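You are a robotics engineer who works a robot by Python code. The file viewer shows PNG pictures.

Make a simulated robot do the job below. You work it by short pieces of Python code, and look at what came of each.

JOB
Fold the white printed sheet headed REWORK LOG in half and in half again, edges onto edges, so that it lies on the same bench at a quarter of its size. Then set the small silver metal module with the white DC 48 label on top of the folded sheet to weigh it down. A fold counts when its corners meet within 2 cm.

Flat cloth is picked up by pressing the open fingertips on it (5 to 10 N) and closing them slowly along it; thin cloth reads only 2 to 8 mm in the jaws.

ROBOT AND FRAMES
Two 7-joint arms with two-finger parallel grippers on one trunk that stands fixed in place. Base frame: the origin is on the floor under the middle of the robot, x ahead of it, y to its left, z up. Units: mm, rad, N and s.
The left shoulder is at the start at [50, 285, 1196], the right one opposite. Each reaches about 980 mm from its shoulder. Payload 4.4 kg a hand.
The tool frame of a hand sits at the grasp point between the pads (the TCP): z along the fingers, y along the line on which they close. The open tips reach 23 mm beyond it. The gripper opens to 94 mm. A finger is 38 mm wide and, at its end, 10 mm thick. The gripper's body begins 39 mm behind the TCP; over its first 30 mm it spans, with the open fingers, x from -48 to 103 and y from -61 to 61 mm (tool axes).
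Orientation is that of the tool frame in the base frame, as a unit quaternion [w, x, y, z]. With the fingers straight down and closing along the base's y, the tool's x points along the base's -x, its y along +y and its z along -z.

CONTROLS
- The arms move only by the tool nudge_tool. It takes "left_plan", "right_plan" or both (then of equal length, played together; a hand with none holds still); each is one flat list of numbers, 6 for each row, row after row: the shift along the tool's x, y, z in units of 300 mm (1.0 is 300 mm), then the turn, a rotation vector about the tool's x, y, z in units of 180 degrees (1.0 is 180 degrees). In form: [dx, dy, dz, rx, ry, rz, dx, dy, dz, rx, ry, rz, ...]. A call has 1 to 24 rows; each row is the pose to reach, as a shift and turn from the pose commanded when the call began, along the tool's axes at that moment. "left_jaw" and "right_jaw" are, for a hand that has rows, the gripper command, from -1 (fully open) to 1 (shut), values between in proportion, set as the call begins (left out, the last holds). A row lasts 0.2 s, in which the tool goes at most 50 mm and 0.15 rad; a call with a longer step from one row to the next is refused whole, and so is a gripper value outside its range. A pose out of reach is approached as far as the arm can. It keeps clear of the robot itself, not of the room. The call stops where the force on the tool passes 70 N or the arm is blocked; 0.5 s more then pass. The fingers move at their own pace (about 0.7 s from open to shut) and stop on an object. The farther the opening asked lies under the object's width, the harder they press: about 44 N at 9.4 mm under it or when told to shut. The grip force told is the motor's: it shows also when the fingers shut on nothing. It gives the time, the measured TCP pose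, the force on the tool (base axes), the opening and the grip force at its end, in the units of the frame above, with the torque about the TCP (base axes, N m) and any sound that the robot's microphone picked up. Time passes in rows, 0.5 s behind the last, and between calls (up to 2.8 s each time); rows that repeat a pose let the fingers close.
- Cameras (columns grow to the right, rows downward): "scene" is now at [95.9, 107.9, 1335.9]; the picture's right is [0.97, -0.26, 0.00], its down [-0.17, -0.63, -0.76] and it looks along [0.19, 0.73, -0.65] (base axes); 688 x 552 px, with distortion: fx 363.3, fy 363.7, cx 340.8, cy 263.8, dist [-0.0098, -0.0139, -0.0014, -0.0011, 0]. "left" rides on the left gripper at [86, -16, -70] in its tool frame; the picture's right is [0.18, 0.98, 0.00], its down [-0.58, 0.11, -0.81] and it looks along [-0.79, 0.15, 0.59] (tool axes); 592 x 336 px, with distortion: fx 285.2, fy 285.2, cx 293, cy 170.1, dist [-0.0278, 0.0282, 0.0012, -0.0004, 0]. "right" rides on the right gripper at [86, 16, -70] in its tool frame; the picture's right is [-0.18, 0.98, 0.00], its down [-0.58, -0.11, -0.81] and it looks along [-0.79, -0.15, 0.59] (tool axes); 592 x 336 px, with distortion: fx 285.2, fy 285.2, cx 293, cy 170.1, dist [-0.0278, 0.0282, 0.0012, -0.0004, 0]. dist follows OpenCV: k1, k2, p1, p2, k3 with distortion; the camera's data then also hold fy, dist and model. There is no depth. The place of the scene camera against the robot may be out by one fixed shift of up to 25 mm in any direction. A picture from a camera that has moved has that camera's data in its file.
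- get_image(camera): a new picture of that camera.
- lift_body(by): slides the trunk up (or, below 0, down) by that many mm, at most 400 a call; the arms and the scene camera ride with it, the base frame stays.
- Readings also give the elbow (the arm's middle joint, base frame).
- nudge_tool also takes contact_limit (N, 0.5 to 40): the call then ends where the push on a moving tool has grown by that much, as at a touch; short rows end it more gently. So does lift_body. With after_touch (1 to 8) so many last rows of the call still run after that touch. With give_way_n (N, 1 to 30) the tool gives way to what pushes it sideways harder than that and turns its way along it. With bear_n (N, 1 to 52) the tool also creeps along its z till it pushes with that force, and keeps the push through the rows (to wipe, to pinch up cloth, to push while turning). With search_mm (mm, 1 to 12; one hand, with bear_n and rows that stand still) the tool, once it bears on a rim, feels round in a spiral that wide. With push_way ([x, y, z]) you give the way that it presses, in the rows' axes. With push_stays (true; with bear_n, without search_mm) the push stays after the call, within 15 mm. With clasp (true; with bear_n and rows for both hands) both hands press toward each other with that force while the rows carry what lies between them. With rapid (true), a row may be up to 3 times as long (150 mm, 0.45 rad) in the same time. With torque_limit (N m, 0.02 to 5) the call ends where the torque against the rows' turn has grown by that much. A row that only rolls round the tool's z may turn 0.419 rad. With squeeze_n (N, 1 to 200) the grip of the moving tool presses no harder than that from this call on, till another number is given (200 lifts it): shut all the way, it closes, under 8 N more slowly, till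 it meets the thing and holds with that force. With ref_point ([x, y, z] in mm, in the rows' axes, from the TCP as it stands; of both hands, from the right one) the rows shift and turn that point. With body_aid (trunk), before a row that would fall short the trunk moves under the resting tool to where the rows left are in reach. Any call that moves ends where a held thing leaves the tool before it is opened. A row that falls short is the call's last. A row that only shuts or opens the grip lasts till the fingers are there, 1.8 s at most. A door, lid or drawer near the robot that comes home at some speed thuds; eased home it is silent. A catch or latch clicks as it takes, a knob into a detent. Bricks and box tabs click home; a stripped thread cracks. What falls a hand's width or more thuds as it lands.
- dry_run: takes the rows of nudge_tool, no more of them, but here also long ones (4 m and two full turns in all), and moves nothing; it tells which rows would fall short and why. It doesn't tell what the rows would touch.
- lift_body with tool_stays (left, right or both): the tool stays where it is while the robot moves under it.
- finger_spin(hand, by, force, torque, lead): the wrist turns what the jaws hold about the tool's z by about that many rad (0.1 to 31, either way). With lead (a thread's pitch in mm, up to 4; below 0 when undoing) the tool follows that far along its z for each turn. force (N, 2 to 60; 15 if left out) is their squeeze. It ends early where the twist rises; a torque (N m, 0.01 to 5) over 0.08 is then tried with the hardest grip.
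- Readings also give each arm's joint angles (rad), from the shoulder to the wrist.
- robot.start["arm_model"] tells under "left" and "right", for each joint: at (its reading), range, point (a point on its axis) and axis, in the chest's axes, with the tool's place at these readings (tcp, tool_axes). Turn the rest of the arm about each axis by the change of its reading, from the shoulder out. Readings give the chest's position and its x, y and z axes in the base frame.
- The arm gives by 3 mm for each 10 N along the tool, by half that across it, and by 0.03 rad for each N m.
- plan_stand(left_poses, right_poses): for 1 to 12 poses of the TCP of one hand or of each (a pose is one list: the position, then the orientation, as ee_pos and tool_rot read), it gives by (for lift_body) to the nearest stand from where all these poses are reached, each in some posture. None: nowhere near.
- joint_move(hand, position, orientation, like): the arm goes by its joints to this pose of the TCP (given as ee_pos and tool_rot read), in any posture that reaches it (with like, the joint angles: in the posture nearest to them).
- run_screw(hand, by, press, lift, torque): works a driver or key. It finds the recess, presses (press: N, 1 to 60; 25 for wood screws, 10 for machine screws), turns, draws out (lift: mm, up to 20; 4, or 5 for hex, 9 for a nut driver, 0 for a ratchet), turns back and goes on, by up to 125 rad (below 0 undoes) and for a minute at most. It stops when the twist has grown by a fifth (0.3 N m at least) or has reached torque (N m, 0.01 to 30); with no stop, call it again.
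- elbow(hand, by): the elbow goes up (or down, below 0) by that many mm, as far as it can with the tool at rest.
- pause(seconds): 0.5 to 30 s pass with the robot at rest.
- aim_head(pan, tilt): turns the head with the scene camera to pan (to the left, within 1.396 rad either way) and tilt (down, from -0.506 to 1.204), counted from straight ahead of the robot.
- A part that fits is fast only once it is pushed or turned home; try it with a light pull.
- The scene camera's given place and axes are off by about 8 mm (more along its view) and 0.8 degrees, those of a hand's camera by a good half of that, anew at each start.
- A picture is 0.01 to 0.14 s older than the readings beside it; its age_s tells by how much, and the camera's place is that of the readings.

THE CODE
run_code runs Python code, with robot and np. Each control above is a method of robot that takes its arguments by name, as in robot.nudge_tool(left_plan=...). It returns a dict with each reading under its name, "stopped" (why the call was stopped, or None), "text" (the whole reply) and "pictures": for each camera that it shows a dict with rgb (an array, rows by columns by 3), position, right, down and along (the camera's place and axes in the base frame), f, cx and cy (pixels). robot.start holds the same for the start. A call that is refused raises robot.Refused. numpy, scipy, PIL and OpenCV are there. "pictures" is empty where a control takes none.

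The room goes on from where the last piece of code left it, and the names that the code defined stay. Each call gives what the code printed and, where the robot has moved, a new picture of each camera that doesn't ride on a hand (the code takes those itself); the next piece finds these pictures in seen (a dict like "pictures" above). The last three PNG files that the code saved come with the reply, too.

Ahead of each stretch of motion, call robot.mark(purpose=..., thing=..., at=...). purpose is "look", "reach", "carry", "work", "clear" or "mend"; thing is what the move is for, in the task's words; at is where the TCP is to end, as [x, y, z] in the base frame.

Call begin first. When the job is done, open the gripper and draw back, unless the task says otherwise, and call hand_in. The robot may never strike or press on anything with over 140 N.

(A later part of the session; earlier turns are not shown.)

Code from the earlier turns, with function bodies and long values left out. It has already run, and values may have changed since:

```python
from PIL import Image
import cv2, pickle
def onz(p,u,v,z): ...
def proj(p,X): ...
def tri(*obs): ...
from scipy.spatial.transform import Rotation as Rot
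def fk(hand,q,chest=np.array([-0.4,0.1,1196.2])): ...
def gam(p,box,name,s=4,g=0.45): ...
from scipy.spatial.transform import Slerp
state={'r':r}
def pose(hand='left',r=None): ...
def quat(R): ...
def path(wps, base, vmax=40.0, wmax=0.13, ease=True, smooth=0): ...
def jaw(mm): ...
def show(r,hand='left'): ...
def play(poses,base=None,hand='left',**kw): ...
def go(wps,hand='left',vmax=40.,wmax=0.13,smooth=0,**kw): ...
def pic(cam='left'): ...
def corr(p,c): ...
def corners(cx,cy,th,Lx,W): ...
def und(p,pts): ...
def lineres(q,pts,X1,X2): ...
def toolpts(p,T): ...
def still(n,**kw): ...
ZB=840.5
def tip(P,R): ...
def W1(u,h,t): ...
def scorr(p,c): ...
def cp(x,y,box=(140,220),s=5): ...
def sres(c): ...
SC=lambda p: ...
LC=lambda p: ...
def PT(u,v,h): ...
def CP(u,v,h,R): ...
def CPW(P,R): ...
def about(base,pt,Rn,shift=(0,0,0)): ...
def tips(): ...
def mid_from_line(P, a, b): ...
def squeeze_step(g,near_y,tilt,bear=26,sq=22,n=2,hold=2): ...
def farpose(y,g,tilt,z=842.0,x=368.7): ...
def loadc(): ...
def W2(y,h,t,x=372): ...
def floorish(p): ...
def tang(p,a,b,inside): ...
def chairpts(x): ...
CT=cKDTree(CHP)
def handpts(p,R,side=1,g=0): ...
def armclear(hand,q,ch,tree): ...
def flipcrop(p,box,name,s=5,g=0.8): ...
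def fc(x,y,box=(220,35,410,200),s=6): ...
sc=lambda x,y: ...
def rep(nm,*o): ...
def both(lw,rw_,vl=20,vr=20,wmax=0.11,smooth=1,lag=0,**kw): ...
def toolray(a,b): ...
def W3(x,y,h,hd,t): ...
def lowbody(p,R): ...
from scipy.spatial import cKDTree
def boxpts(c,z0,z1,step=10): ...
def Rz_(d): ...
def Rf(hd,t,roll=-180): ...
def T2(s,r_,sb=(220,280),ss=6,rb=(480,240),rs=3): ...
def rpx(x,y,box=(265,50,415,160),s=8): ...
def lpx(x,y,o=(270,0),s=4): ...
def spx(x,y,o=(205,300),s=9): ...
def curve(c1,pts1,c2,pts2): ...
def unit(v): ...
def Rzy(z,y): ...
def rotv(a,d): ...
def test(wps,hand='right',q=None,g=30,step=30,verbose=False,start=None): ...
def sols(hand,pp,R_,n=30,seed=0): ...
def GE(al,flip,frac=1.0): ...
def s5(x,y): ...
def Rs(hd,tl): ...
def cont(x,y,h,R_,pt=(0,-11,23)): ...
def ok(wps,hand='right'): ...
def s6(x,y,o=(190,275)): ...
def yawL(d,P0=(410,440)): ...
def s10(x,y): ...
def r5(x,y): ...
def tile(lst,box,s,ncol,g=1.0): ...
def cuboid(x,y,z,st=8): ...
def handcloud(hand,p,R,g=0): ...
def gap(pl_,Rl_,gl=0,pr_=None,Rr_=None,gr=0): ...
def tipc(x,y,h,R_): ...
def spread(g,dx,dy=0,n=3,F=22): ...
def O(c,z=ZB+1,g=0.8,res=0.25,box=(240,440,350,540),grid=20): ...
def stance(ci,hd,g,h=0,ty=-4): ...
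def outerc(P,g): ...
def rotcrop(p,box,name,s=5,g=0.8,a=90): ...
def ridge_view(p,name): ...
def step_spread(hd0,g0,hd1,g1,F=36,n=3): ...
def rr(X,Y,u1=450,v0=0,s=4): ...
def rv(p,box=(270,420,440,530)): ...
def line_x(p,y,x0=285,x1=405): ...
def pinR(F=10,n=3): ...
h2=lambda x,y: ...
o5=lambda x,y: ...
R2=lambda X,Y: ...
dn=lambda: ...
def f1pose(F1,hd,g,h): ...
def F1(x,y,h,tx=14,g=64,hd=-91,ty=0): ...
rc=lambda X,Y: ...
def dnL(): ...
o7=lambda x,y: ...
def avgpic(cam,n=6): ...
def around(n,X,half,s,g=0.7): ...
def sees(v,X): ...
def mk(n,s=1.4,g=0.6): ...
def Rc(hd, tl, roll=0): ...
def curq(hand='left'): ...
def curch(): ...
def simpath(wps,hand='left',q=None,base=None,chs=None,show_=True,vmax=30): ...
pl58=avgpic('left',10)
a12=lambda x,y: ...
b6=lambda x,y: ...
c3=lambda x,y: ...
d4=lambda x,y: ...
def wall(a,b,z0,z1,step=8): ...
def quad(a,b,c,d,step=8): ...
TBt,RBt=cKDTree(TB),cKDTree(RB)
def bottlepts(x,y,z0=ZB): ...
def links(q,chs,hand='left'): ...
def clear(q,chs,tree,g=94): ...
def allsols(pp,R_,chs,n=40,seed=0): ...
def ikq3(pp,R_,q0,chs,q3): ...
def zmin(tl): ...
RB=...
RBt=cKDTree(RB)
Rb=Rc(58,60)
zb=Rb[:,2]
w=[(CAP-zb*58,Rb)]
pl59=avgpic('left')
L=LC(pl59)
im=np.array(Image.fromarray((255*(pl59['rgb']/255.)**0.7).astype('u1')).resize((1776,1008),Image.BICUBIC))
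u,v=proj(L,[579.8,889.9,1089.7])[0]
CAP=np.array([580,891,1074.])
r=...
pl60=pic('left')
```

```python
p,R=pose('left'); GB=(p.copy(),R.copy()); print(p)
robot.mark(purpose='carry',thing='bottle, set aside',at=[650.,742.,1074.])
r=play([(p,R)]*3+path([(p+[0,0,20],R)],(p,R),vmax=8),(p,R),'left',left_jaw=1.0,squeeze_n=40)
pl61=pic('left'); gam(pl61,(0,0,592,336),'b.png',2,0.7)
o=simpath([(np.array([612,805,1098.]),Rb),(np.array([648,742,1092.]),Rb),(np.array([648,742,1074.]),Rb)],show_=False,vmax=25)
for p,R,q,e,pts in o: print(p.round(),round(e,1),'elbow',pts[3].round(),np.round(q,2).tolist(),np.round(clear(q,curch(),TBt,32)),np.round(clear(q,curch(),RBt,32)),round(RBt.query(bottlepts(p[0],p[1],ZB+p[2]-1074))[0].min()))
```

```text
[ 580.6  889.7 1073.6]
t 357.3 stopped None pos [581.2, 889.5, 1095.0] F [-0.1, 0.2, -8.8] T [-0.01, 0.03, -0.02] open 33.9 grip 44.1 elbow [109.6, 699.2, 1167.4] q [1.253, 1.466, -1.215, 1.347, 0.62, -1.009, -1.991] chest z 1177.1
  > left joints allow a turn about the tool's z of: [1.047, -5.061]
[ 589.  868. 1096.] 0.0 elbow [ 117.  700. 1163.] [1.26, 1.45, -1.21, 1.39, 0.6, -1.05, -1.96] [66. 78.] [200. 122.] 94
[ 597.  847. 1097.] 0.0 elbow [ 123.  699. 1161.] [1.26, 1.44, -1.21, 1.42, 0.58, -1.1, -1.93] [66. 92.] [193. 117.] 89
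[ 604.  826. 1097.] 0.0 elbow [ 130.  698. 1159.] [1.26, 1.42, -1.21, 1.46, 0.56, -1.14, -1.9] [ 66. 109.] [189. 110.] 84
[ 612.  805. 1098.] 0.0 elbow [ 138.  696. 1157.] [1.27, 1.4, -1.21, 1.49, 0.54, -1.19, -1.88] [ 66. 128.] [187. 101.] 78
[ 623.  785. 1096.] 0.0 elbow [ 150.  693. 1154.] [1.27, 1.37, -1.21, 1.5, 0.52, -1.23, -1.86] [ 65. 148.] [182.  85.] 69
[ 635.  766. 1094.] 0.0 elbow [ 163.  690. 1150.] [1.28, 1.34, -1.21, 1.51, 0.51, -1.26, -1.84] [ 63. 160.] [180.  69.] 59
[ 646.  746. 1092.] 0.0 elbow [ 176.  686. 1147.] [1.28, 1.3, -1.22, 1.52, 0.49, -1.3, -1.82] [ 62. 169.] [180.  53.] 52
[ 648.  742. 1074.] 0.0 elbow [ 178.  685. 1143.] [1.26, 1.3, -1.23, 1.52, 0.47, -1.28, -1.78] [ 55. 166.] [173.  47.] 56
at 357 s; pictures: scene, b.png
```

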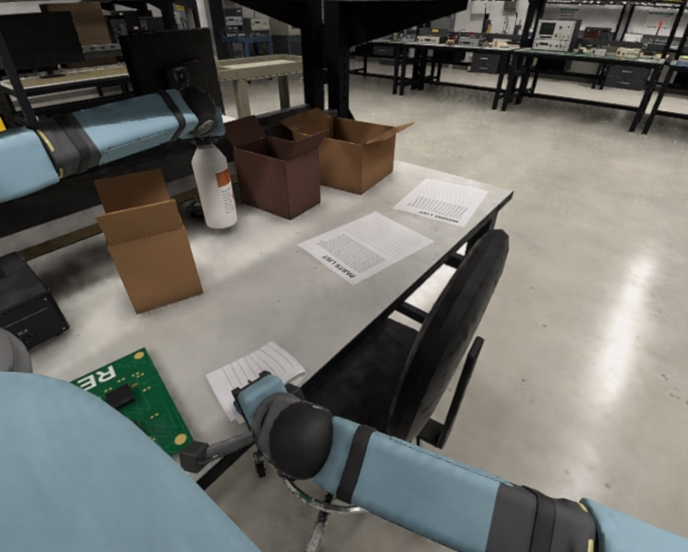

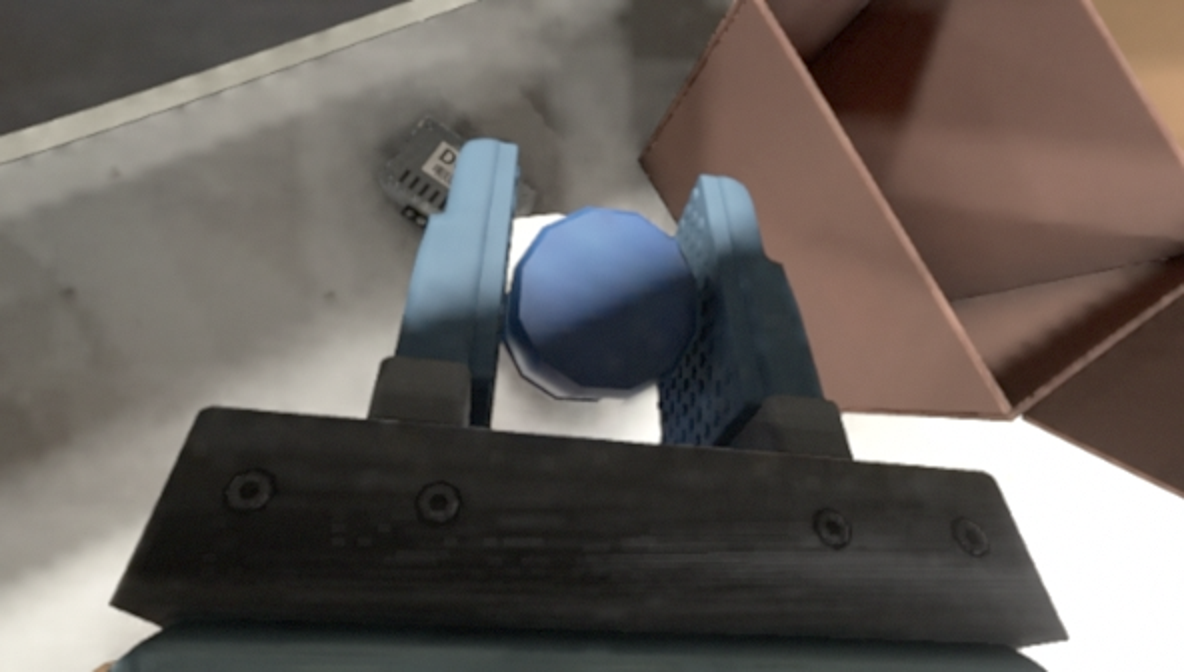

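```python
p,R=pose('left')
w=[(np.array([612,808,1097.]),R),(np.array([653,745,1092.]),R),(np.array([655,742,1080.]),R)]
if ok(w,'left'):
    r=go(w,'left',vmax=20,smooth=1)
    p,R=pose('left')
    r=play(path([(p+[0,0,-11],R)],(p,R),vmax=2.0,ease=False),(p,R),'left',contact_limit=7)
ps62=pic('scene'); pl62=pic('left'); gam(pl62,(0,0,592,336),'b.png',2,0.7)
```

```text
every row is in reach
t 359.8 stopped None pos [655.1, 740.7, 1078.2] F [0.3, 0.5, -8.2] T [0.0, -0.01, 0.04] open 33.9 grip 43.8 elbow [187.2, 681.6, 1142.2] q [1.218, 1.272, -1.175, 1.491, 0.464, -1.281, -1.805] chest z 1184.1
  > left joints allow a turn about the tool's z of: [1.222, -5.76]
t 361.2 stopped stopped in row 4 (left hand): the force on the tool changed by as much as was asked; the commanded pose now lies on the row's line, as far along as the tool got pos [655.3, 740.8, 1078.7] F [-0.1, 0.3, 0.0] T [0.03, -0.01, -0.02] open 34.1 grip 43.1 elbow [180.6, 681.8, 1144.0] q [1.215, 1.274, -1.175, 1.492, 0.463, -1.281, -1.801] chest z 1183.2
  > left joints allow a turn about the tool's z of: [1.222, -5.76]
  > stopped in row 4 (left hand): the force on the tool changed by as much as was asked; the commanded pose now lies on the row's line, as far along as the tool got
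at 361 s; pictures: scene, b.png
```

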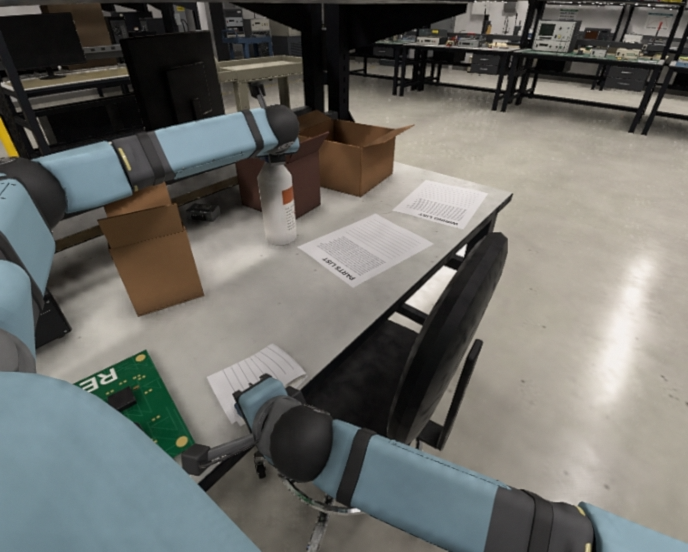

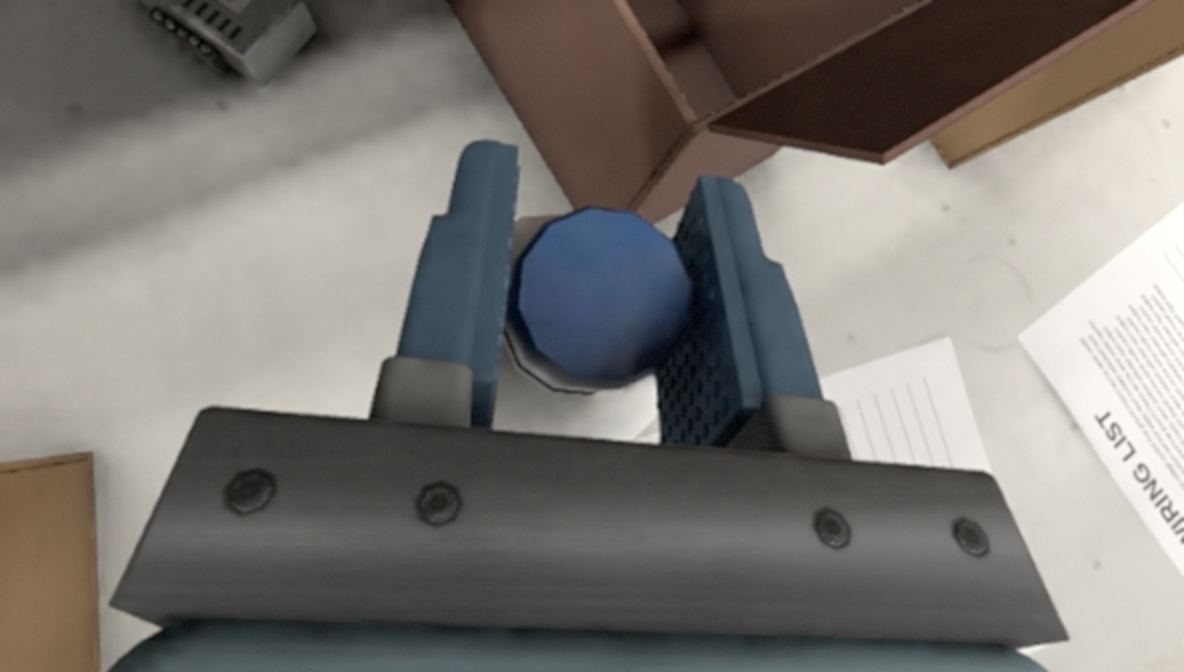

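```python
print(state['r']['right_force'],state['r']['right_ee_pos'])
pl62=avgpic('left'); 
ims=[np.array(O(LC(p_),ZB+28,g=0.55,res=0.25,box=(530,660,940,1070),grid=10)) for p_ in (pl59,pl60,pl61,pl62)]
Image.fromarray(np.vstack([np.hstack(ims[:2]),np.hstack(ims[2:])])).save('a.png')
ps62=avgpic('scene'); gam(ps62,(170,190,240,240),'b.png',12,0.6)
```

```text
[0.0, 2.1, 13.0] [282.4, 393.4, 862.0]
at 361 s; pictures: a.png, b.png
```

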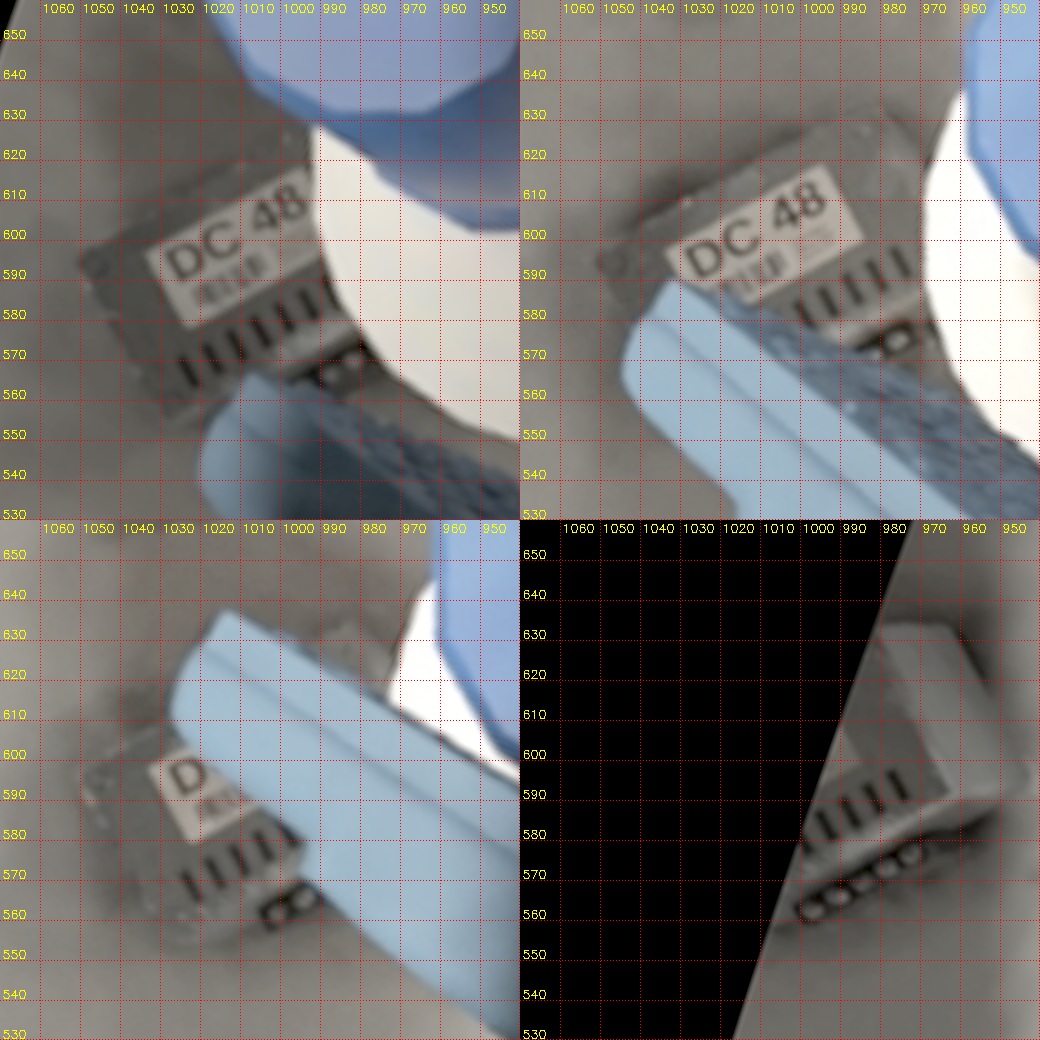

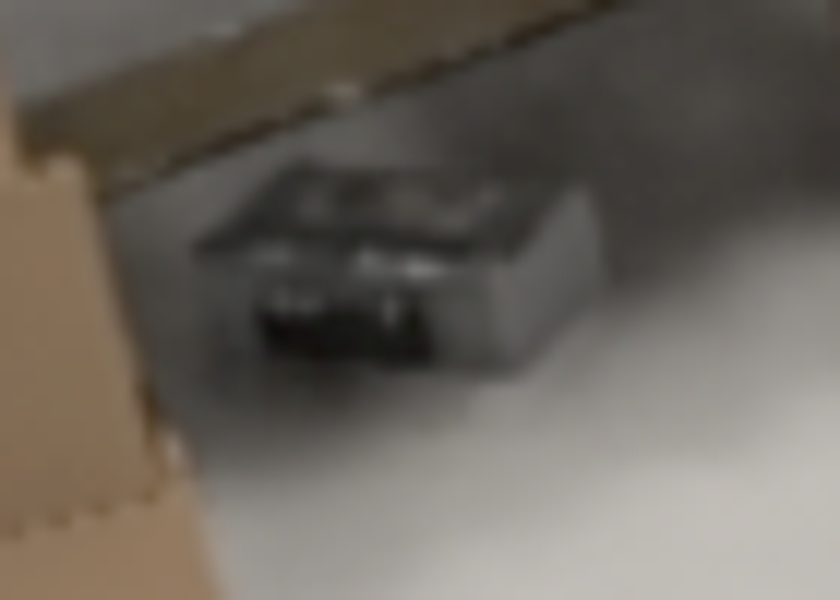

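```python
BOT=cKDTree(bottlepts(655.3,741))
def rightcloud():
    p,R=pose('right'); q=curq('right'); _,_,pts,axs=fk('right',q,curch()); 
    s=np.linspace(0,1,20)[:,None]; C=pts[3]+(pts[5]-pts[3])*s
    d=np.random.RandomState(0).randn(60,3); d/=np.linalg.norm(d,axis=1)[:,None]
    return np.vstack([handcloud('right',p,R,0),(C[:,None]+48*d[None]).reshape(-1,3)])
RA=cKDTree(rightcloud())
def allclear(q,chs,g=94,trees=None):
    C,rad,p,R,pts=links(q,chs); H=handcloud('left',p,R,g); out={}
    for nm,t in (trees or dict(tall=TBt,red=RBt,bottle=BOT,right=RA,chair=CT)).items(): out[nm]=min((t.query(C)[0]-rad).min(),t.query(H)[0].min())
    top=np.r_[(C[:,2]+rad)[C[:,1]+rad>590],H[H[:,1]>590,2],0]; out['shelf']=1350-top.max(); out['bench']=min((C[:,2]-rad).min(),H[:,2].min())-ZB
    return out
def jlin(q0,q1,chs,n=25,g=94,verbose=False):
    worst={}; 
    for t in np.linspace(0,1,n):
        q=q0+(q1-q0)*t; c=allclear(q,chs,g)
        for k,v in c.items(): worst[k]=round(min(worst.get(k,1e9),v))
        if verbose:
            p,R,pts,_=fk('left',q,chs); print(round(t,2),p.round(),'z',R[:,2].round(2).tolist(),'x',R[:,0].round(2).tolist(),'elbow',pts[3].round(),{k:round(v) for k,v in c.items()})
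    return worst
chs=curch(); p0_,R0_=pose('left')
for A,RA_ in (((630,800,1170),Rc(62,62)),((620,880,1170),Rc(65,64)),((610,930,1170),Rc(68,66))):
    o=simpath([(p0_+[0,0,55],R0_),(np.array(A,float),RA_)],show_=False); qa=o[-1][2]
    for B,RB_ in (((610,960,1150),Rc(75,66)),((605,960,1080),Rc(78,66)),((600,965,1000),Rc(80,66))):
        qb,e=ikq3(np.array(B,float),RB_,[1.2,0.55,1.55,0.6,-2.2,-0.5,-2.1],chs,1.55)
        print(A,B,round(e,1),np.round(qa,2).tolist(),np.round(qb,2).tolist(),jlin(qa,qb,chs,15))
```

```text
(630, 800, 1170) (610, 960, 1150) 7.8 [1.34, 1.31, -1.12, 1.42, 0.49, -1.33, -1.96] [1.62, 0.34, 1.55, 0.92, -1.75, -0.46, -2.98] {'tall': 73, 'red': 92, 'bottle': 62, 'right': 152, 'chair': 232, 'shelf': -295, 'bench': 252}
(630, 800, 1170) (605, 960, 1080) 0.0 [1.34, 1.31, -1.12, 1.42, 0.49, -1.33, -1.96] [1.49, 0.33, 1.55, 0.95, -1.67, -0.42, -2.93] {'tall': 70, 'red': 61, 'bottle': 58, 'right': 132, 'chair': 193, 'shelf': -275, 'bench': 212}
(630, 800, 1170) (600, 965, 1000) 0.0 [1.34, 1.31, -1.12, 1.42, 0.49, -1.33, -1.96] [1.34, 0.35, 1.55, 0.88, -1.73, -0.39, -2.72] {'tall': 60, 'red': 49, 'bottle': 39, 'right': 107, 'chair': 172, 'shelf': -240, 'bench': 132}
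(620, 880, 1170) (610, 960, 1150) 7.8 [1.34, 1.32, -1.12, 1.24, 0.46, -1.19, -2.02] [1.62, 0.34, 1.55, 0.92, -1.75, -0.46, -2.98] {'tall': 74, 'red': 92, 'bottle': 91, 'right': 152, 'chair': 232, 'shelf': -277, 'bench': 253}
(620, 880, 1170) (605, 960, 1080) 0.0 [1.34, 1.32, -1.12, 1.24, 0.46, -1.19, -2.02] [1.49, 0.33, 1.55, 0.95, -1.67, -0.42, -2.93] {'tall': 70, 'red': 61, 'bottle': 58, 'right': 132, 'chair': 193, 'shelf': -255, 'bench': 212}
(620, 880, 1170) (600, 965, 1000) 0.0 [1.34, 1.32, -1.12, 1.24, 0.46, -1.19, -2.02] [1.34, 0.35, 1.55, 0.88, -1.73, -0.39, -2.72] {'tall': 62, 'red': 49, 'bottle': 39, 'right': 107, 'chair': 172, 'shelf': -219, 'bench': 132}
(610, 930, 1170) (610, 960, 1150) 7.8 [1.35, 1.3, -1.12, 1.11, 0.43, -1.12, -2.03] [1.62, 0.34, 1.55, 0.92, -1.75, -0.46, -2.98] {'tall': 75, 'red': 92, 'bottle': 108, 'right': 152, 'chair': 232, 'shelf': -261, 'bench': 254}
(610, 930, 1170) (605, 960, 1080) 0.0 [1.35, 1.3, -1.12, 1.11, 0.43, -1.12, -2.03] [1.49, 0.33, 1.55, 0.95, -1.67, -0.42, -2.93] {'tall': 71, 'red': 61, 'bottle': 58, 'right': 132, 'chair': 193, 'shelf': -239, 'bench': 212}
(610, 930, 1170) (600, 965, 1000) 0.0 [1.35, 1.3, -1.12, 1.11, 0.43, -1.12, -2.03] [1.34, 0.35, 1.55, 0.88, -1.73, -0.39, -2.72] {'tall': 64, 'red': 49, 'bottle': 39, 'right': 107, 'chair': 172, 'shelf': -200, 'bench': 132}
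at 361 s; pictures: none, as the robot has not moved
```

```python
o=simpath([(p0_+[0,0,55],R0_),(np.array([622,870,1160.]),Rc(66,62))],show_=False); qa=o[-1][2]
def chain(q,W,chs,g=94,pr_=True):
    qs=[]
    for pos,hd,tl,q3 in W:
        qn=q.copy()
        for t in np.linspace(0.25,1,4):
            p0,R0,_,_=fk('left',q,chs); Rt=Slerp([0,1],Rot.from_matrix([R0,Rc(hd,tl)]))(t).as_matrix()
            qn,e=ikq3(p0+(np.array(pos,float)-p0)*t,Rt,qn,chs,q[2]+(q3-q[2])*t)
        mid=fk('left',(q+qn)/2,chs)[0]-(p0+np.array(pos))/2
        if pr_: print(pos,round(e,1),np.round(qn,2).tolist(),'elbow',fk('left',qn,chs)[2][3].round(),'bulge',mid.round(),jlin(q,qn,chs,9,g))
        q=qn; qs.append(qn)
    return qs
print(np.round(qa,2))
W=[((618,960,1150),72,60,-0.3),((615,985,1130),76,60,0.5),((608,975,1050),80,62,1.1),((600,965,960),83,65,1.6)]
qs=chain(qa,W,chs)
W=[((620,975,1150),74,58,-0.15),((615,990,1110),78,60,0.75),((602,968,980),83,65,1.6)]
qs=chain(qa,W,chs)
```

```text
[ 1.3  1.3 -1.1  1.2  0.5 -1.2 -2. ]
(618, 960, 1150) 0.0 [1.05, 1.04, -0.3, 0.89, 0.09, -1.19, -2.36] elbow [ 248.  643. 1090.] bulge [16. -7. 43.] {'tall': 15, 'red': 96, 'bottle': 78, 'right': 160, 'chair': 367, 'shelf': 15, 'bench': 177}
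(615, 985, 1130) 0.0 [1.14, 0.69, 0.5, 0.76, -0.66, -1.03, -2.68] elbow [ 345.  559. 1067.] bulge [-0.  6. 37.] {'tall': 14, 'red': 65, 'bottle': 103, 'right': 117, 'chair': 278, 'shelf': 34, 'bench': 150}
(608, 975, 1050) 0.0 [1.21, 0.46, 1.1, 0.81, -1.26, -0.73, -2.73] elbow [ 398.  485. 1062.] bulge [-3.  7. 16.] {'tall': 27, 'red': 41, 'bottle': 50, 'right': 92, 'chair': 195, 'shelf': 79, 'bench': 149}
(600, 965, 960) 0.0 [1.3, 0.38, 1.6, 0.8, -1.97, -0.4, -2.44] elbow [ 418.  458. 1082.] bulge [-12.  10.   5.] {'tall': 71, 'red': 41, 'bottle': 13, 'right': 92, 'chair': 176, 'shelf': 160, 'bench': 92}
(620, 975, 1150) 0.0 [1.11, 0.95, -0.15, 0.78, -0.06, -1.17, -2.46] elbow [ 280.  623. 1091.] bulge [16. -3. 69.] {'tall': 17, 'red': 84, 'bottle': 78, 'right': 154, 'chair': 349, 'shelf': -11, 'bench': 176}
(615, 990, 1110) 0.0 [1.21, 0.61, 0.75, 0.72, -0.94, -0.92, -2.71] elbow [ 370.  535. 1079.] bulge [-2.  9. 38.] {'tall': 17, 'red': 50, 'bottle': 87, 'right': 114, 'chair': 253, 'shelf': 39, 'bench': 163}
(602, 968, 980) 0.0 [1.34, 0.38, 1.6, 0.8, -1.98, -0.41, -2.47] elbow [ 421.  460. 1095.] bulge [-20.  23.  24.] {'tall': 50, 'red': 47, 'bottle': 22, 'right': 111, 'chair': 183, 'shelf': 99, 'bench': 112}
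at 361 s; pictures: none, as the robot has not moved
```

```python
for A,hdA,W in [((675,880,1150),60,[((690,920,1155),64,60,-0.4),((685,935,1155),68,60,0.25),((645,975,1120),75,60,0.85),((600,985,1010),82,63,1.4)]),
            ((680,900,1145),58,[((690,935,1150),62,58,-0.35),((680,950,1150),66,58,0.35),((630,990,1100),76,60,0.9),((595,990,990),82,63,1.4)])]:
    o=simpath([(p0_+[0,0,50],R0_),(np.array(A,float),Rc(hdA,60))],show_=False); qa=o[-1][2]
    print('A',np.round(qa,2).tolist(),{k:round(min(allclear(x[2],chs,66)[k] for x in o[2:])) for k in ('tall','red','shelf','bottle')})
    qs=chain(qa,W,chs)
    oo=simpath([(np.array([592,985,915.]),Rc(85,66)),(np.array([590,993,872.]),Rc(85,66)),(np.array([572,995,872.]),Rc(85,66))],q=qs[-1],base=fk('left',qs[-1],chs)[:2],show_=False)
    for x in oo: print(x[0].round(),round(x[3],1),np.round(x[2],2).tolist(),{k:round(v) for k,v in allclear(x[2],chs).items()})
```

```text
A [1.37, 1.18, -1.12, 1.04, 0.53, -1.1, -2.15] {'tall': 68, 'red': 48, 'shelf': 59, 'bottle': 28}
(690, 920, 1155) 0.0 [1.19, 0.93, -0.4, 0.78, 0.11, -1.1, -2.44] elbow [ 294.  617. 1105.] bulge [10. -4. 32.] {'tall': 31, 'red': 105, 'bottle': 69, 'right': 158, 'chair': 347, 'shelf': 27, 'bench': 191}
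(685, 935, 1155) 0.0 [1.21, 0.69, 0.25, 0.7, -0.47, -1.04, -2.66] elbow [ 356.  556. 1089.] bulge [ 2.  1. 21.] {'tall': 31, 'red': 107, 'bottle': 87, 'right': 127, 'chair': 281, 'shelf': 34, 'bench': 171}
(645, 975, 1120) 0.0 [1.3, 0.56, 0.85, 0.66, -1.07, -0.86, -2.75] elbow [ 388.  519. 1104.] bulge [-5.  8. 14.] {'tall': 56, 'red': 57, 'bottle': 77, 'right': 124, 'chair': 244, 'shelf': 52, 'bench': 171}
(600, 985, 1010) 0.0 [1.3, 0.44, 1.4, 0.76, -1.65, -0.54, -2.63] elbow [ 408.  480. 1086.] bulge [-2.  8. 12.] {'tall': 75, 'red': 34, 'bottle': 49, 'right': 110, 'chair': 198, 'shelf': 89, 'bench': 142}
[598. 985. 984.] 0.0 [1.24, 0.44, 1.39, 0.74, -1.67, -0.53, -2.54] {'tall': 69, 'red': 50, 'bottle': 39, 'right': 98, 'chair': 194, 'shelf': 228, 'bench': 116}
[596. 985. 958.] 0.0 [1.19, 0.45, 1.36, 0.7, -1.69, -0.52, -2.43] {'tall': 63, 'red': 53, 'bottle': 26, 'right': 87, 'chair': 193, 'shelf': 254, 'bench': 90}
[593. 985. 932.] 0.0 [1.13, 0.47, 1.33, 0.66, -1.73, -0.52, -2.31] {'tall': 56, 'red': 55, 'bottle': 24, 'right': 77, 'chair': 195, 'shelf': 281, 'bench': 64}
[592. 987. 906.] 0.0 [1.08, 0.5, 1.29, 0.59, -1.76, -0.53, -2.18] {'tall': 47, 'red': 57, 'bottle': 25, 'right': 71, 'chair': 205, 'shelf': 302, 'bench': 37}
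[590. 992. 880.] 0.0 [1.04, 0.55, 1.25, 0.48, -1.8, -0.54, -2.05] {'tall': 32, 'red': 58, 'bottle': 29, 'right': 73, 'chair': 224, 'shelf': 308, 'bench': 11}
[572. 995. 872.] 0.0 [1.02, 0.52, 1.3, 0.57, -1.76, -0.5, -2.13] {'tall': 27, 'red': 77, 'bottle': 45, 'right': 62, 'chair': 213, 'shelf': 319, 'bench': 4}
A [1.38, 1.17, -1.11, 0.95, 0.57, -1.02, -2.22] {'tall': 66, 'red': 46, 'shelf': 64, 'bottle': 26}
(690, 935, 1150) 0.0 [1.22, 0.91, -0.35, 0.7, 0.12, -1.06, -2.54] elbow [ 303.  612. 1112.] bulge [ 9. -3. 35.] {'tall': 34, 'red': 97, 'bottle': 77, 'right': 159, 'chair': 343, 'shelf': 28, 'bench': 197}
(680, 950, 1150) 0.0 [1.26, 0.68, 0.35, 0.64, -0.5, -1.01, -2.76] elbow [ 360.  555. 1102.] bulge [ 2.  1. 22.] {'tall': 34, 'red': 97, 'bottle': 93, 'right': 132, 'chair': 282, 'shelf': 37, 'bench': 184}
(630, 990, 1100) 0.0 [1.28, 0.57, 0.9, 0.65, -1.1, -0.82, -2.74] elbow [ 382.  526. 1098.] bulge [-2.  5. 12.] {'tall': 60, 'red': 38, 'bottle': 76, 'right': 122, 'chair': 248, 'shelf': 58, 'bench': 184}
(595, 990, 990) 0.0 [1.26, 0.45, 1.4, 0.74, -1.63, -0.53, -2.6] elbow [ 401.  486. 1074.] bulge [-2.  6.  9.] {'tall': 64, 'red': 32, 'bottle': 51, 'right': 104, 'chair': 200, 'shelf': 109, 'bench': 122}
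[594. 988. 963.] 0.0 [1.2, 0.46, 1.37, 0.71, -1.67, -0.52, -2.48] {'tall': 61, 'red': 55, 'bottle': 33, 'right': 91, 'chair': 196, 'shelf': 249, 'bench': 95}
[593. 986. 935.] 0.0 [1.14, 0.47, 1.33, 0.67, -1.71, -0.52, -2.34] {'tall': 56, 'red': 55, 'bottle': 26, 'right': 79, 'chair': 196, 'shelf': 277, 'bench': 68}
[592. 986. 908.] 0.0 [1.08, 0.49, 1.29, 0.6, -1.75, -0.53, -2.19] {'tall': 48, 'red': 57, 'bottle': 24, 'right': 70, 'chair': 203, 'shelf': 302, 'bench': 40}
[590. 991. 881.] 0.0 [1.04, 0.54, 1.24, 0.49, -1.79, -0.54, -2.05] {'tall': 33, 'red': 58, 'bottle': 29, 'right': 73, 'chair': 223, 'shelf': 308, 'bench': 13}
[572. 995. 872.] 0.0 [1.02, 0.52, 1.29, 0.57, -1.75, -0.5, -2.13] {'tall': 27, 'red': 77, 'bottle': 45, 'right': 62, 'chair': 214, 'shelf': 319, 'bench': 4}
at 361 s; pictures: none, as the robot has not moved
```

```python
p,R=pose('left'); PB=(p.copy(),R.copy())
w=[(p+[-2,-3,58],R),(np.array([662,800,1150.]),Rc(59,60)),(np.array([678,885,1148.]),Rc(60,60))]
if ok(w,'left'):
    robot.mark(purpose='clear',thing='bottle, set aside',at=[float(v) for v in w[0][0]])
    r=play([(p,R)]*2,(p,R),'left',left_jaw=jaw(62))
    robot.mark(purpose='reach',thing='DC 48 module',at=[590.,993.,872.])
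    r=go(w,'left',vmax=26,smooth=1)
pl63=pic('left'); gam(pl63,(0,0,592,336),'b.png',2,0.7)
chs=curch(); print(r['right_force'],r['right_ee_pos'])
W=[((690,920,1150),64,60,-0.5),((686,935,1150),68,60,0.15),((648,972,1120),75,60,0.8),((600,985,1010),82,63,1.45)]
qs=chain(curq(),W,chs,62)
```

```text
every row is in reach
t 363.2 stopped None pos [656.0, 741.7, 1076.6] F [-0.6, 0.4, 0.5] T [-0.02, 0.03, -0.01] open 62.0 grip 0.1 elbow [187.2, 677.9, 1139.0] q [1.213, 1.272, -1.175, 1.489, 0.461, -1.278, -1.801] chest z 1183.2
  > left joints allow a turn about the tool's z of: [1.222, -5.76]
t 365.8 stopped None pos [676.7, 885.2, 1147.3] F [-0.4, -0.4, 0.4] T [-0.02, 0.01, 0.01] open 62.0 grip 0.0 elbow [226.3, 666.8, 1153.9] q [1.349, 1.173, -1.075, 1.012, 0.527, -1.089, -2.169] chest z 1183.2
  > left joints allow a turn about the tool's z of: [0.873, -6.283]
[0.3, -0.8, 15.9] [282.4, 393.6, 861.9]
(690, 920, 1150) 0.0 [1.2, 0.96, -0.5, 0.78, 0.17, -1.09, -2.4] elbow [ 287.  623. 1111.] bulge [ 7. -2. 22.] {'tall': 33, 'red': 105, 'bottle': 68, 'right': 162, 'chair': 354, 'shelf': 41, 'bench': 199}
(686, 935, 1150) 0.0 [1.2, 0.73, 0.15, 0.7, -0.38, -1.05, -2.62] elbow [ 346.  565. 1088.] bulge [ 4. -0. 21.] {'tall': 33, 'red': 99, 'bottle': 86, 'right': 131, 'chair': 292, 'shelf': 39, 'bench': 170}
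(648, 972, 1120) 0.0 [1.29, 0.57, 0.8, 0.66, -1.03, -0.88, -2.73] elbow [ 386.  521. 1100.] bulge [-4.  7. 17.] {'tall': 46, 'red': 59, 'bottle': 75, 'right': 122, 'chair': 245, 'shelf': 54, 'bench': 170}
(600, 985, 1010) 0.0 [1.32, 0.44, 1.45, 0.76, -1.71, -0.52, -2.62] elbow [ 410.  479. 1094.] bulge [-6. 11. 16.] {'tall': 78, 'red': 47, 'bottle': 49, 'right': 114, 'chair': 201, 'shelf': 89, 'bench': 142}
at 366 s; pictures: scene, b.png
```

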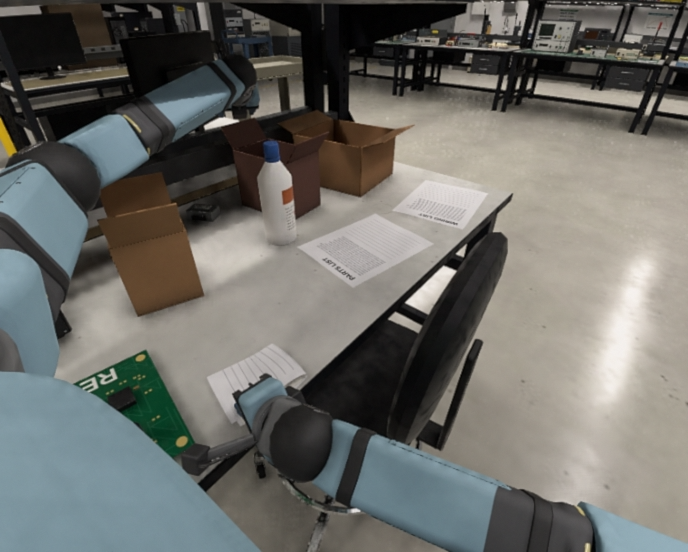

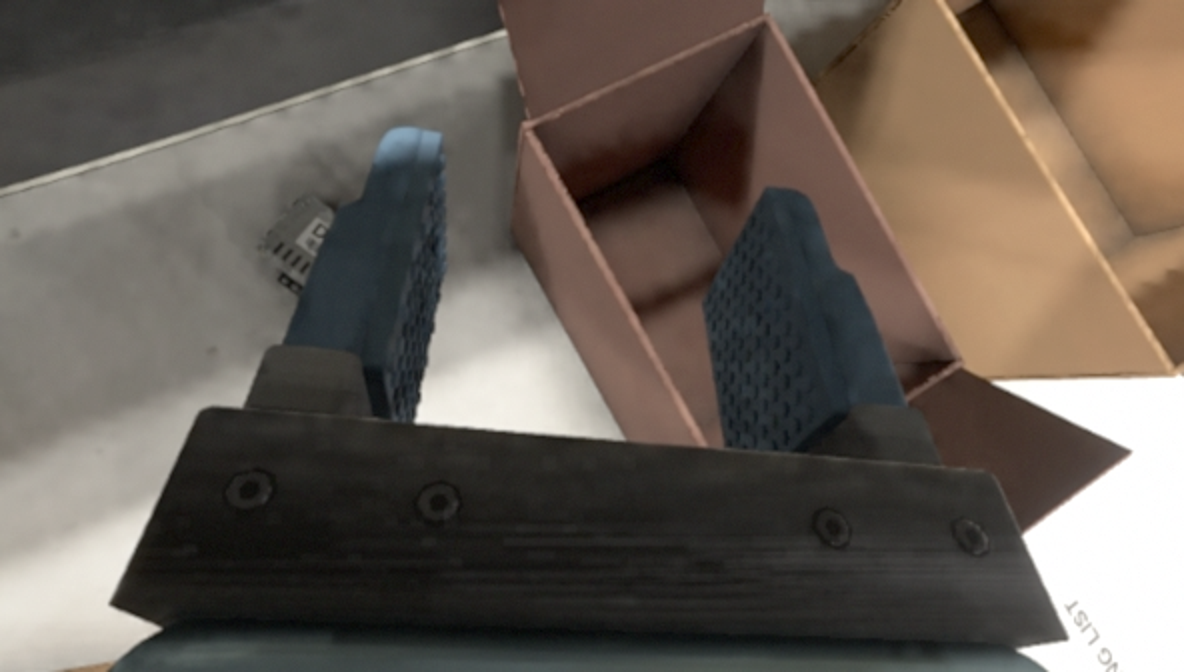

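```python
def quat(R): x,y,z,w_=Rot.from_matrix(R).as_quat(); return [float(w_),float(x),float(y),float(z)]
def jm(pos,R,like):
    r=robot.joint_move(hand='left',position=[float(v) for v in pos],orientation=quat(R),like=[float(v) for v in like]); state['r']=r; show(r); print('  dq',np.round(curq()-like,2).tolist(),'R',r['right_force'],r['right_ee_pos']); return r
i=0; r=jm(W[i][0],Rc(W[i][1],W[i][2]),qs[i])
if r['stopped'] is None and np.abs(curq()-qs[0]).max()<0.15:
    i=1; r=jm(W[i][0],Rc(W[i][1],W[i][2]),qs[i])
print(r['text'][-400:])
```

```text
t 367.4 stopped None pos [688.9, 920.2, 1150.3] F [0.1, -0.2, 0.2] T [0.0, 0.03, 0.03] open 62.0 grip 0.0 elbow [285.9, 624.2, 1113.3] q [1.196, 0.969, -0.51, 0.789, 0.18, -1.089, -2.384] chest z 1185.8
  dq [-0.01, 0.01, -0.01, 0.01, 0.01, 0.0, 0.01] R [-0.6, 0.2, 14.9] [282.3, 393.3, 861.9]
t 369.2 stopped None pos [687.1, 935.8, 1151.4] F [0.9, -0.5, -0.4] T [-0.03, 0.02, 0.0] open 62.0 grip 0.0 elbow [344.6, 571.0, 1088.4] q [1.19, 0.747, 0.096, 0.696, -0.344, -1.061, -2.594] chest z 1184.3
  dq [-0.01, 0.02, -0.05, -0.0, 0.04, -0.01, 0.02] R [1.6, -0.4, 14.6] [282.2, 393.5, 861.9]
ill pressing with: 14
right_torque: [0.17, -0.02, 0.02]
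right_opening: 0.0
right_finger_force: 33.9
right_joint angles: [0.948, -0.337, -1.733, 1.491, -2.742, 0.724, -0.846]
right_elbow: [364.1, -127.6, 954.1]
trunk travel left (down, up): [-263.0, 301.0]
chest position: [-1.0, -1.5, 1184.3]
chest axes: [[1.0, 0.0, 0.0007], [0.0, 1.0, 0.0011], [-0.0007, -0.0011, 1.0]]
head pan, tilt: [0.698, 0.62]
at 369 s; pictures: scene
```

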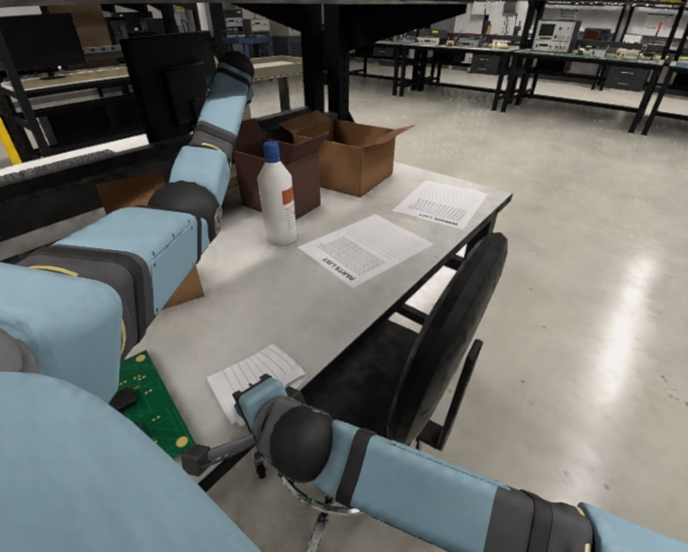

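```python
W2=[((648,972,1120),75,60,0.8),((598,988,1000),83,64,1.5)]
qs2=chain(curq(),W2,curch(),62)
for i in range(2):
    r=jm(W2[i][0],Rc(W2[i][1],W2[i][2]),qs2[i])
    if r['stopped'] or np.abs(curq()-qs2[i]).max()>0.2: break
pl64=avgpic('left'); gam(pl64,(0,0,592,336),'b.png',2,0.7)
O(LC(pl64),ZB+30,g=0.55,res=0.2,box=(520,670,930,1080),grid=10).save('a.png')
```

```text
(648, 972, 1120) 0.0 [1.29, 0.57, 0.8, 0.66, -1.03, -0.88, -2.73] elbow [ 386.  521. 1101.] bulge [-5.  8. 21.] {'tall': 42, 'red': 59, 'bottle': 75, 'right': 123, 'chair': 246, 'shelf': 52, 'bench': 171}
(598, 988, 1000) 0.0 [1.33, 0.45, 1.5, 0.73, -1.84, -0.48, -2.52] elbow [ 409.  482. 1096.] bulge [-9. 14. 16.] {'tall': 75, 'red': 47, 'bottle': 49, 'right': 117, 'chair': 205, 'shelf': 89, 'bench': 132}
t 371.2 stopped None pos [649.0, 971.8, 1120.1] F [0.5, -0.2, -0.7] T [-0.01, -0.02, 0.03] open 62.0 grip 0.1 elbow [389.7, 520.7, 1102.0] q [1.281, 0.557, 0.824, 0.668, -1.04, -0.862, -2.733] chest z 1186.4
  dq [-0.01, -0.01, 0.02, 0.01, -0.01, 0.01, -0.01] R [0.9, -1.5, 15.3] [282.1, 393.2, 861.9]
t 372.9 stopped None pos [599.2, 987.6, 999.6] F [0.6, -0.1, 0.0] T [0.0, 0.02, 0.03] open 62.0 grip 0.0 elbow [405.1, 482.4, 1082.6] q [1.279, 0.447, 1.426, 0.731, -1.73, -0.513, -2.538] chest z 1186.9
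  dq [-0.05, 0.0, -0.07, 0.0, 0.11, -0.03, -0.02] R [-0.8, 0.9, 12.6] [282.2, 393.1, 862.0]
at 373 s; pictures: scene, b.png, a.png
```

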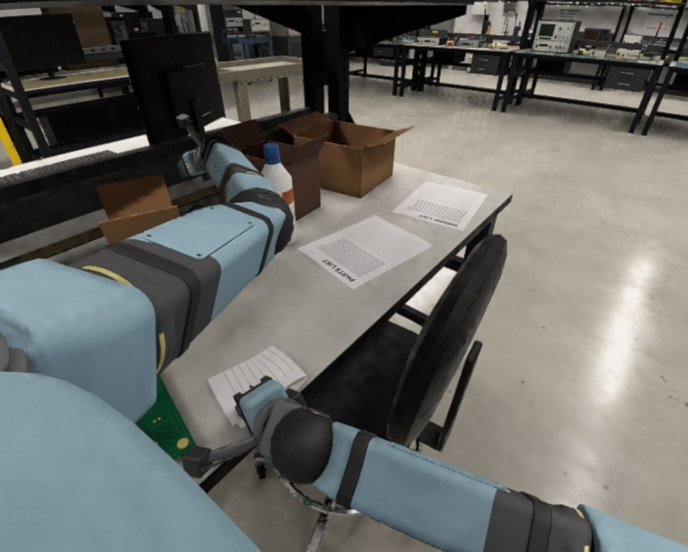

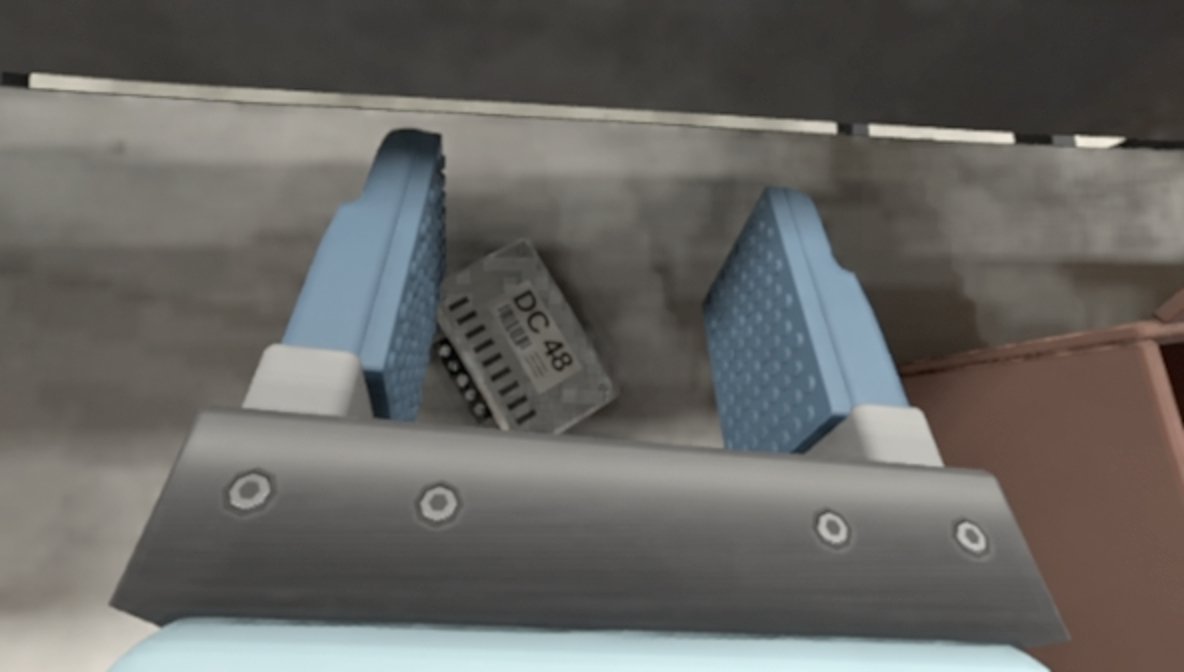

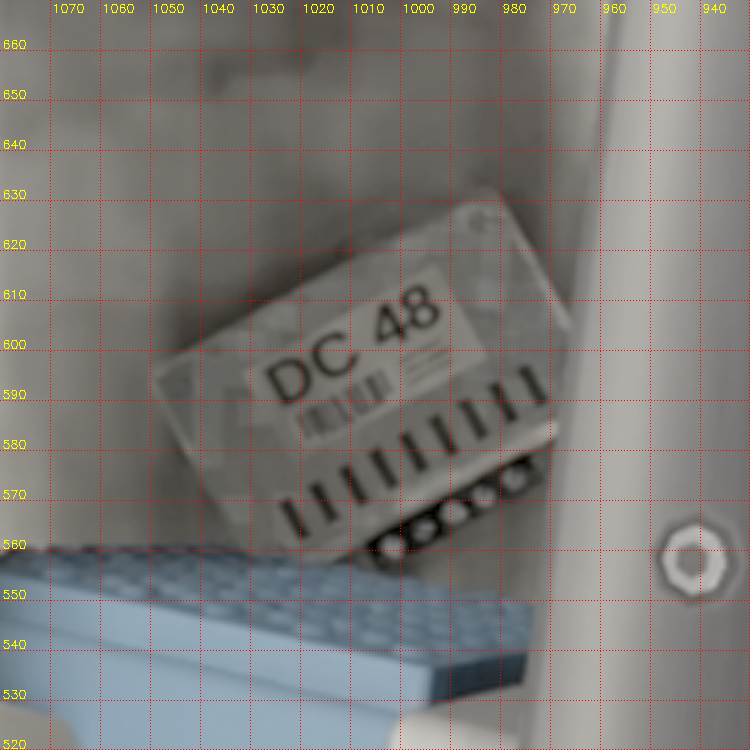

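```python
Rm_=Rc(86,66); G=np.array([594,993,873.])
w=[(np.array([595,988,930.]),Rm_),(G,Rm_)]
oo=simpath(w,show_=False,vmax=22)
for x in oo: print(x[0].round(),round(x[3],1),np.round(x[2],2).tolist(),{k:round(v) for k,v in allclear(x[2],curch()).items()})
if ok(w,'left'):
    r=go([(np.array([595,989,915.]),Rm_)],'left',vmax=22,left_jaw=-1.0)
    print({k:round(v) for k,v in allclear(curq(),curch()).items()})
    oo=simpath([(G,Rm_)],show_=False,vmax=22)
    for x in oo: print(x[0].round(),round(x[3],1),np.round(x[2],2).tolist(),{k:round(v) for k,v in allclear(x[2],curch()).items()})
pl65=avgpic('left'); gam(pl65,(0,0,592,336),'b.png',2,0.7)
O(LC(pl65),ZB+30,g=0.55,res=0.2,box=(520,670,930,1080),grid=10).save('a.png')
```

```text
[598. 988. 978.] 0.0 [1.23, 0.46, 1.4, 0.7, -1.75, -0.52, -2.45] {'tall': 67, 'red': 51, 'bottle': 35, 'right': 101, 'chair': 199, 'shelf': 234, 'bench': 111}
[597. 988. 957.] 0.0 [1.19, 0.47, 1.37, 0.67, -1.78, -0.52, -2.34] {'tall': 62, 'red': 52, 'bottle': 24, 'right': 93, 'chair': 200, 'shelf': 255, 'bench': 90}
[595. 988. 936.] 0.0 [1.14, 0.49, 1.34, 0.62, -1.81, -0.54, -2.23] {'tall': 56, 'red': 53, 'bottle': 22, 'right': 86, 'chair': 204, 'shelf': 277, 'bench': 68}
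[595. 989. 915.] 0.0 [1.11, 0.51, 1.31, 0.56, -1.83, -0.54, -2.13] {'tall': 48, 'red': 54, 'bottle': 22, 'right': 83, 'chair': 213, 'shelf': 286, 'bench': 47}
[594. 991. 894.] 0.0 [1.07, 0.55, 1.27, 0.48, -1.86, -0.55, -2.03] {'tall': 37, 'red': 54, 'bottle': 24, 'right': 83, 'chair': 225, 'shelf': 295, 'bench': 26}
[594. 993. 873.] 0.0 [1.05, 0.59, 1.22, 0.37, -1.9, -0.57, -1.9] {'tall': 24, 'red': 55, 'bottle': 26, 'right': 87, 'chair': 243, 'shelf': 265, 'bench': 5}
every row is in reach
t 374.6 stopped None pos [593.3, 989.6, 916.5] F [-0.8, 0.1, -0.1] T [0.0, -0.04, 0.0] open 93.4 grip 0.1 elbow [371.6, 505.6, 1032.9] q [1.103, 0.51, 1.312, 0.559, -1.843, -0.543, -2.126] chest z 1186.4
  > left joints allow a turn about the tool's z of: [0.873, -5.061]
{'tall': 48, 'red': 55, 'bottle': 23, 'right': 81, 'chair': 212, 'shelf': 288, 'bench': 44}
[594. 991. 895.] 0.0 [1.08, 0.54, 1.28, 0.48, -1.87, -0.55, -2.03] {'tall': 38, 'red': 55, 'bottle': 24, 'right': 83, 'chair': 224, 'shelf': 295, 'bench': 26}
[594. 993. 873.] 0.0 [1.05, 0.59, 1.23, 0.37, -1.9, -0.57, -1.9] {'tall': 25, 'red': 55, 'bottle': 26, 'right': 87, 'chair': 243, 'shelf': 265, 'bench': 5}
at 375 s; pictures: scene, b.png, a.png
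```

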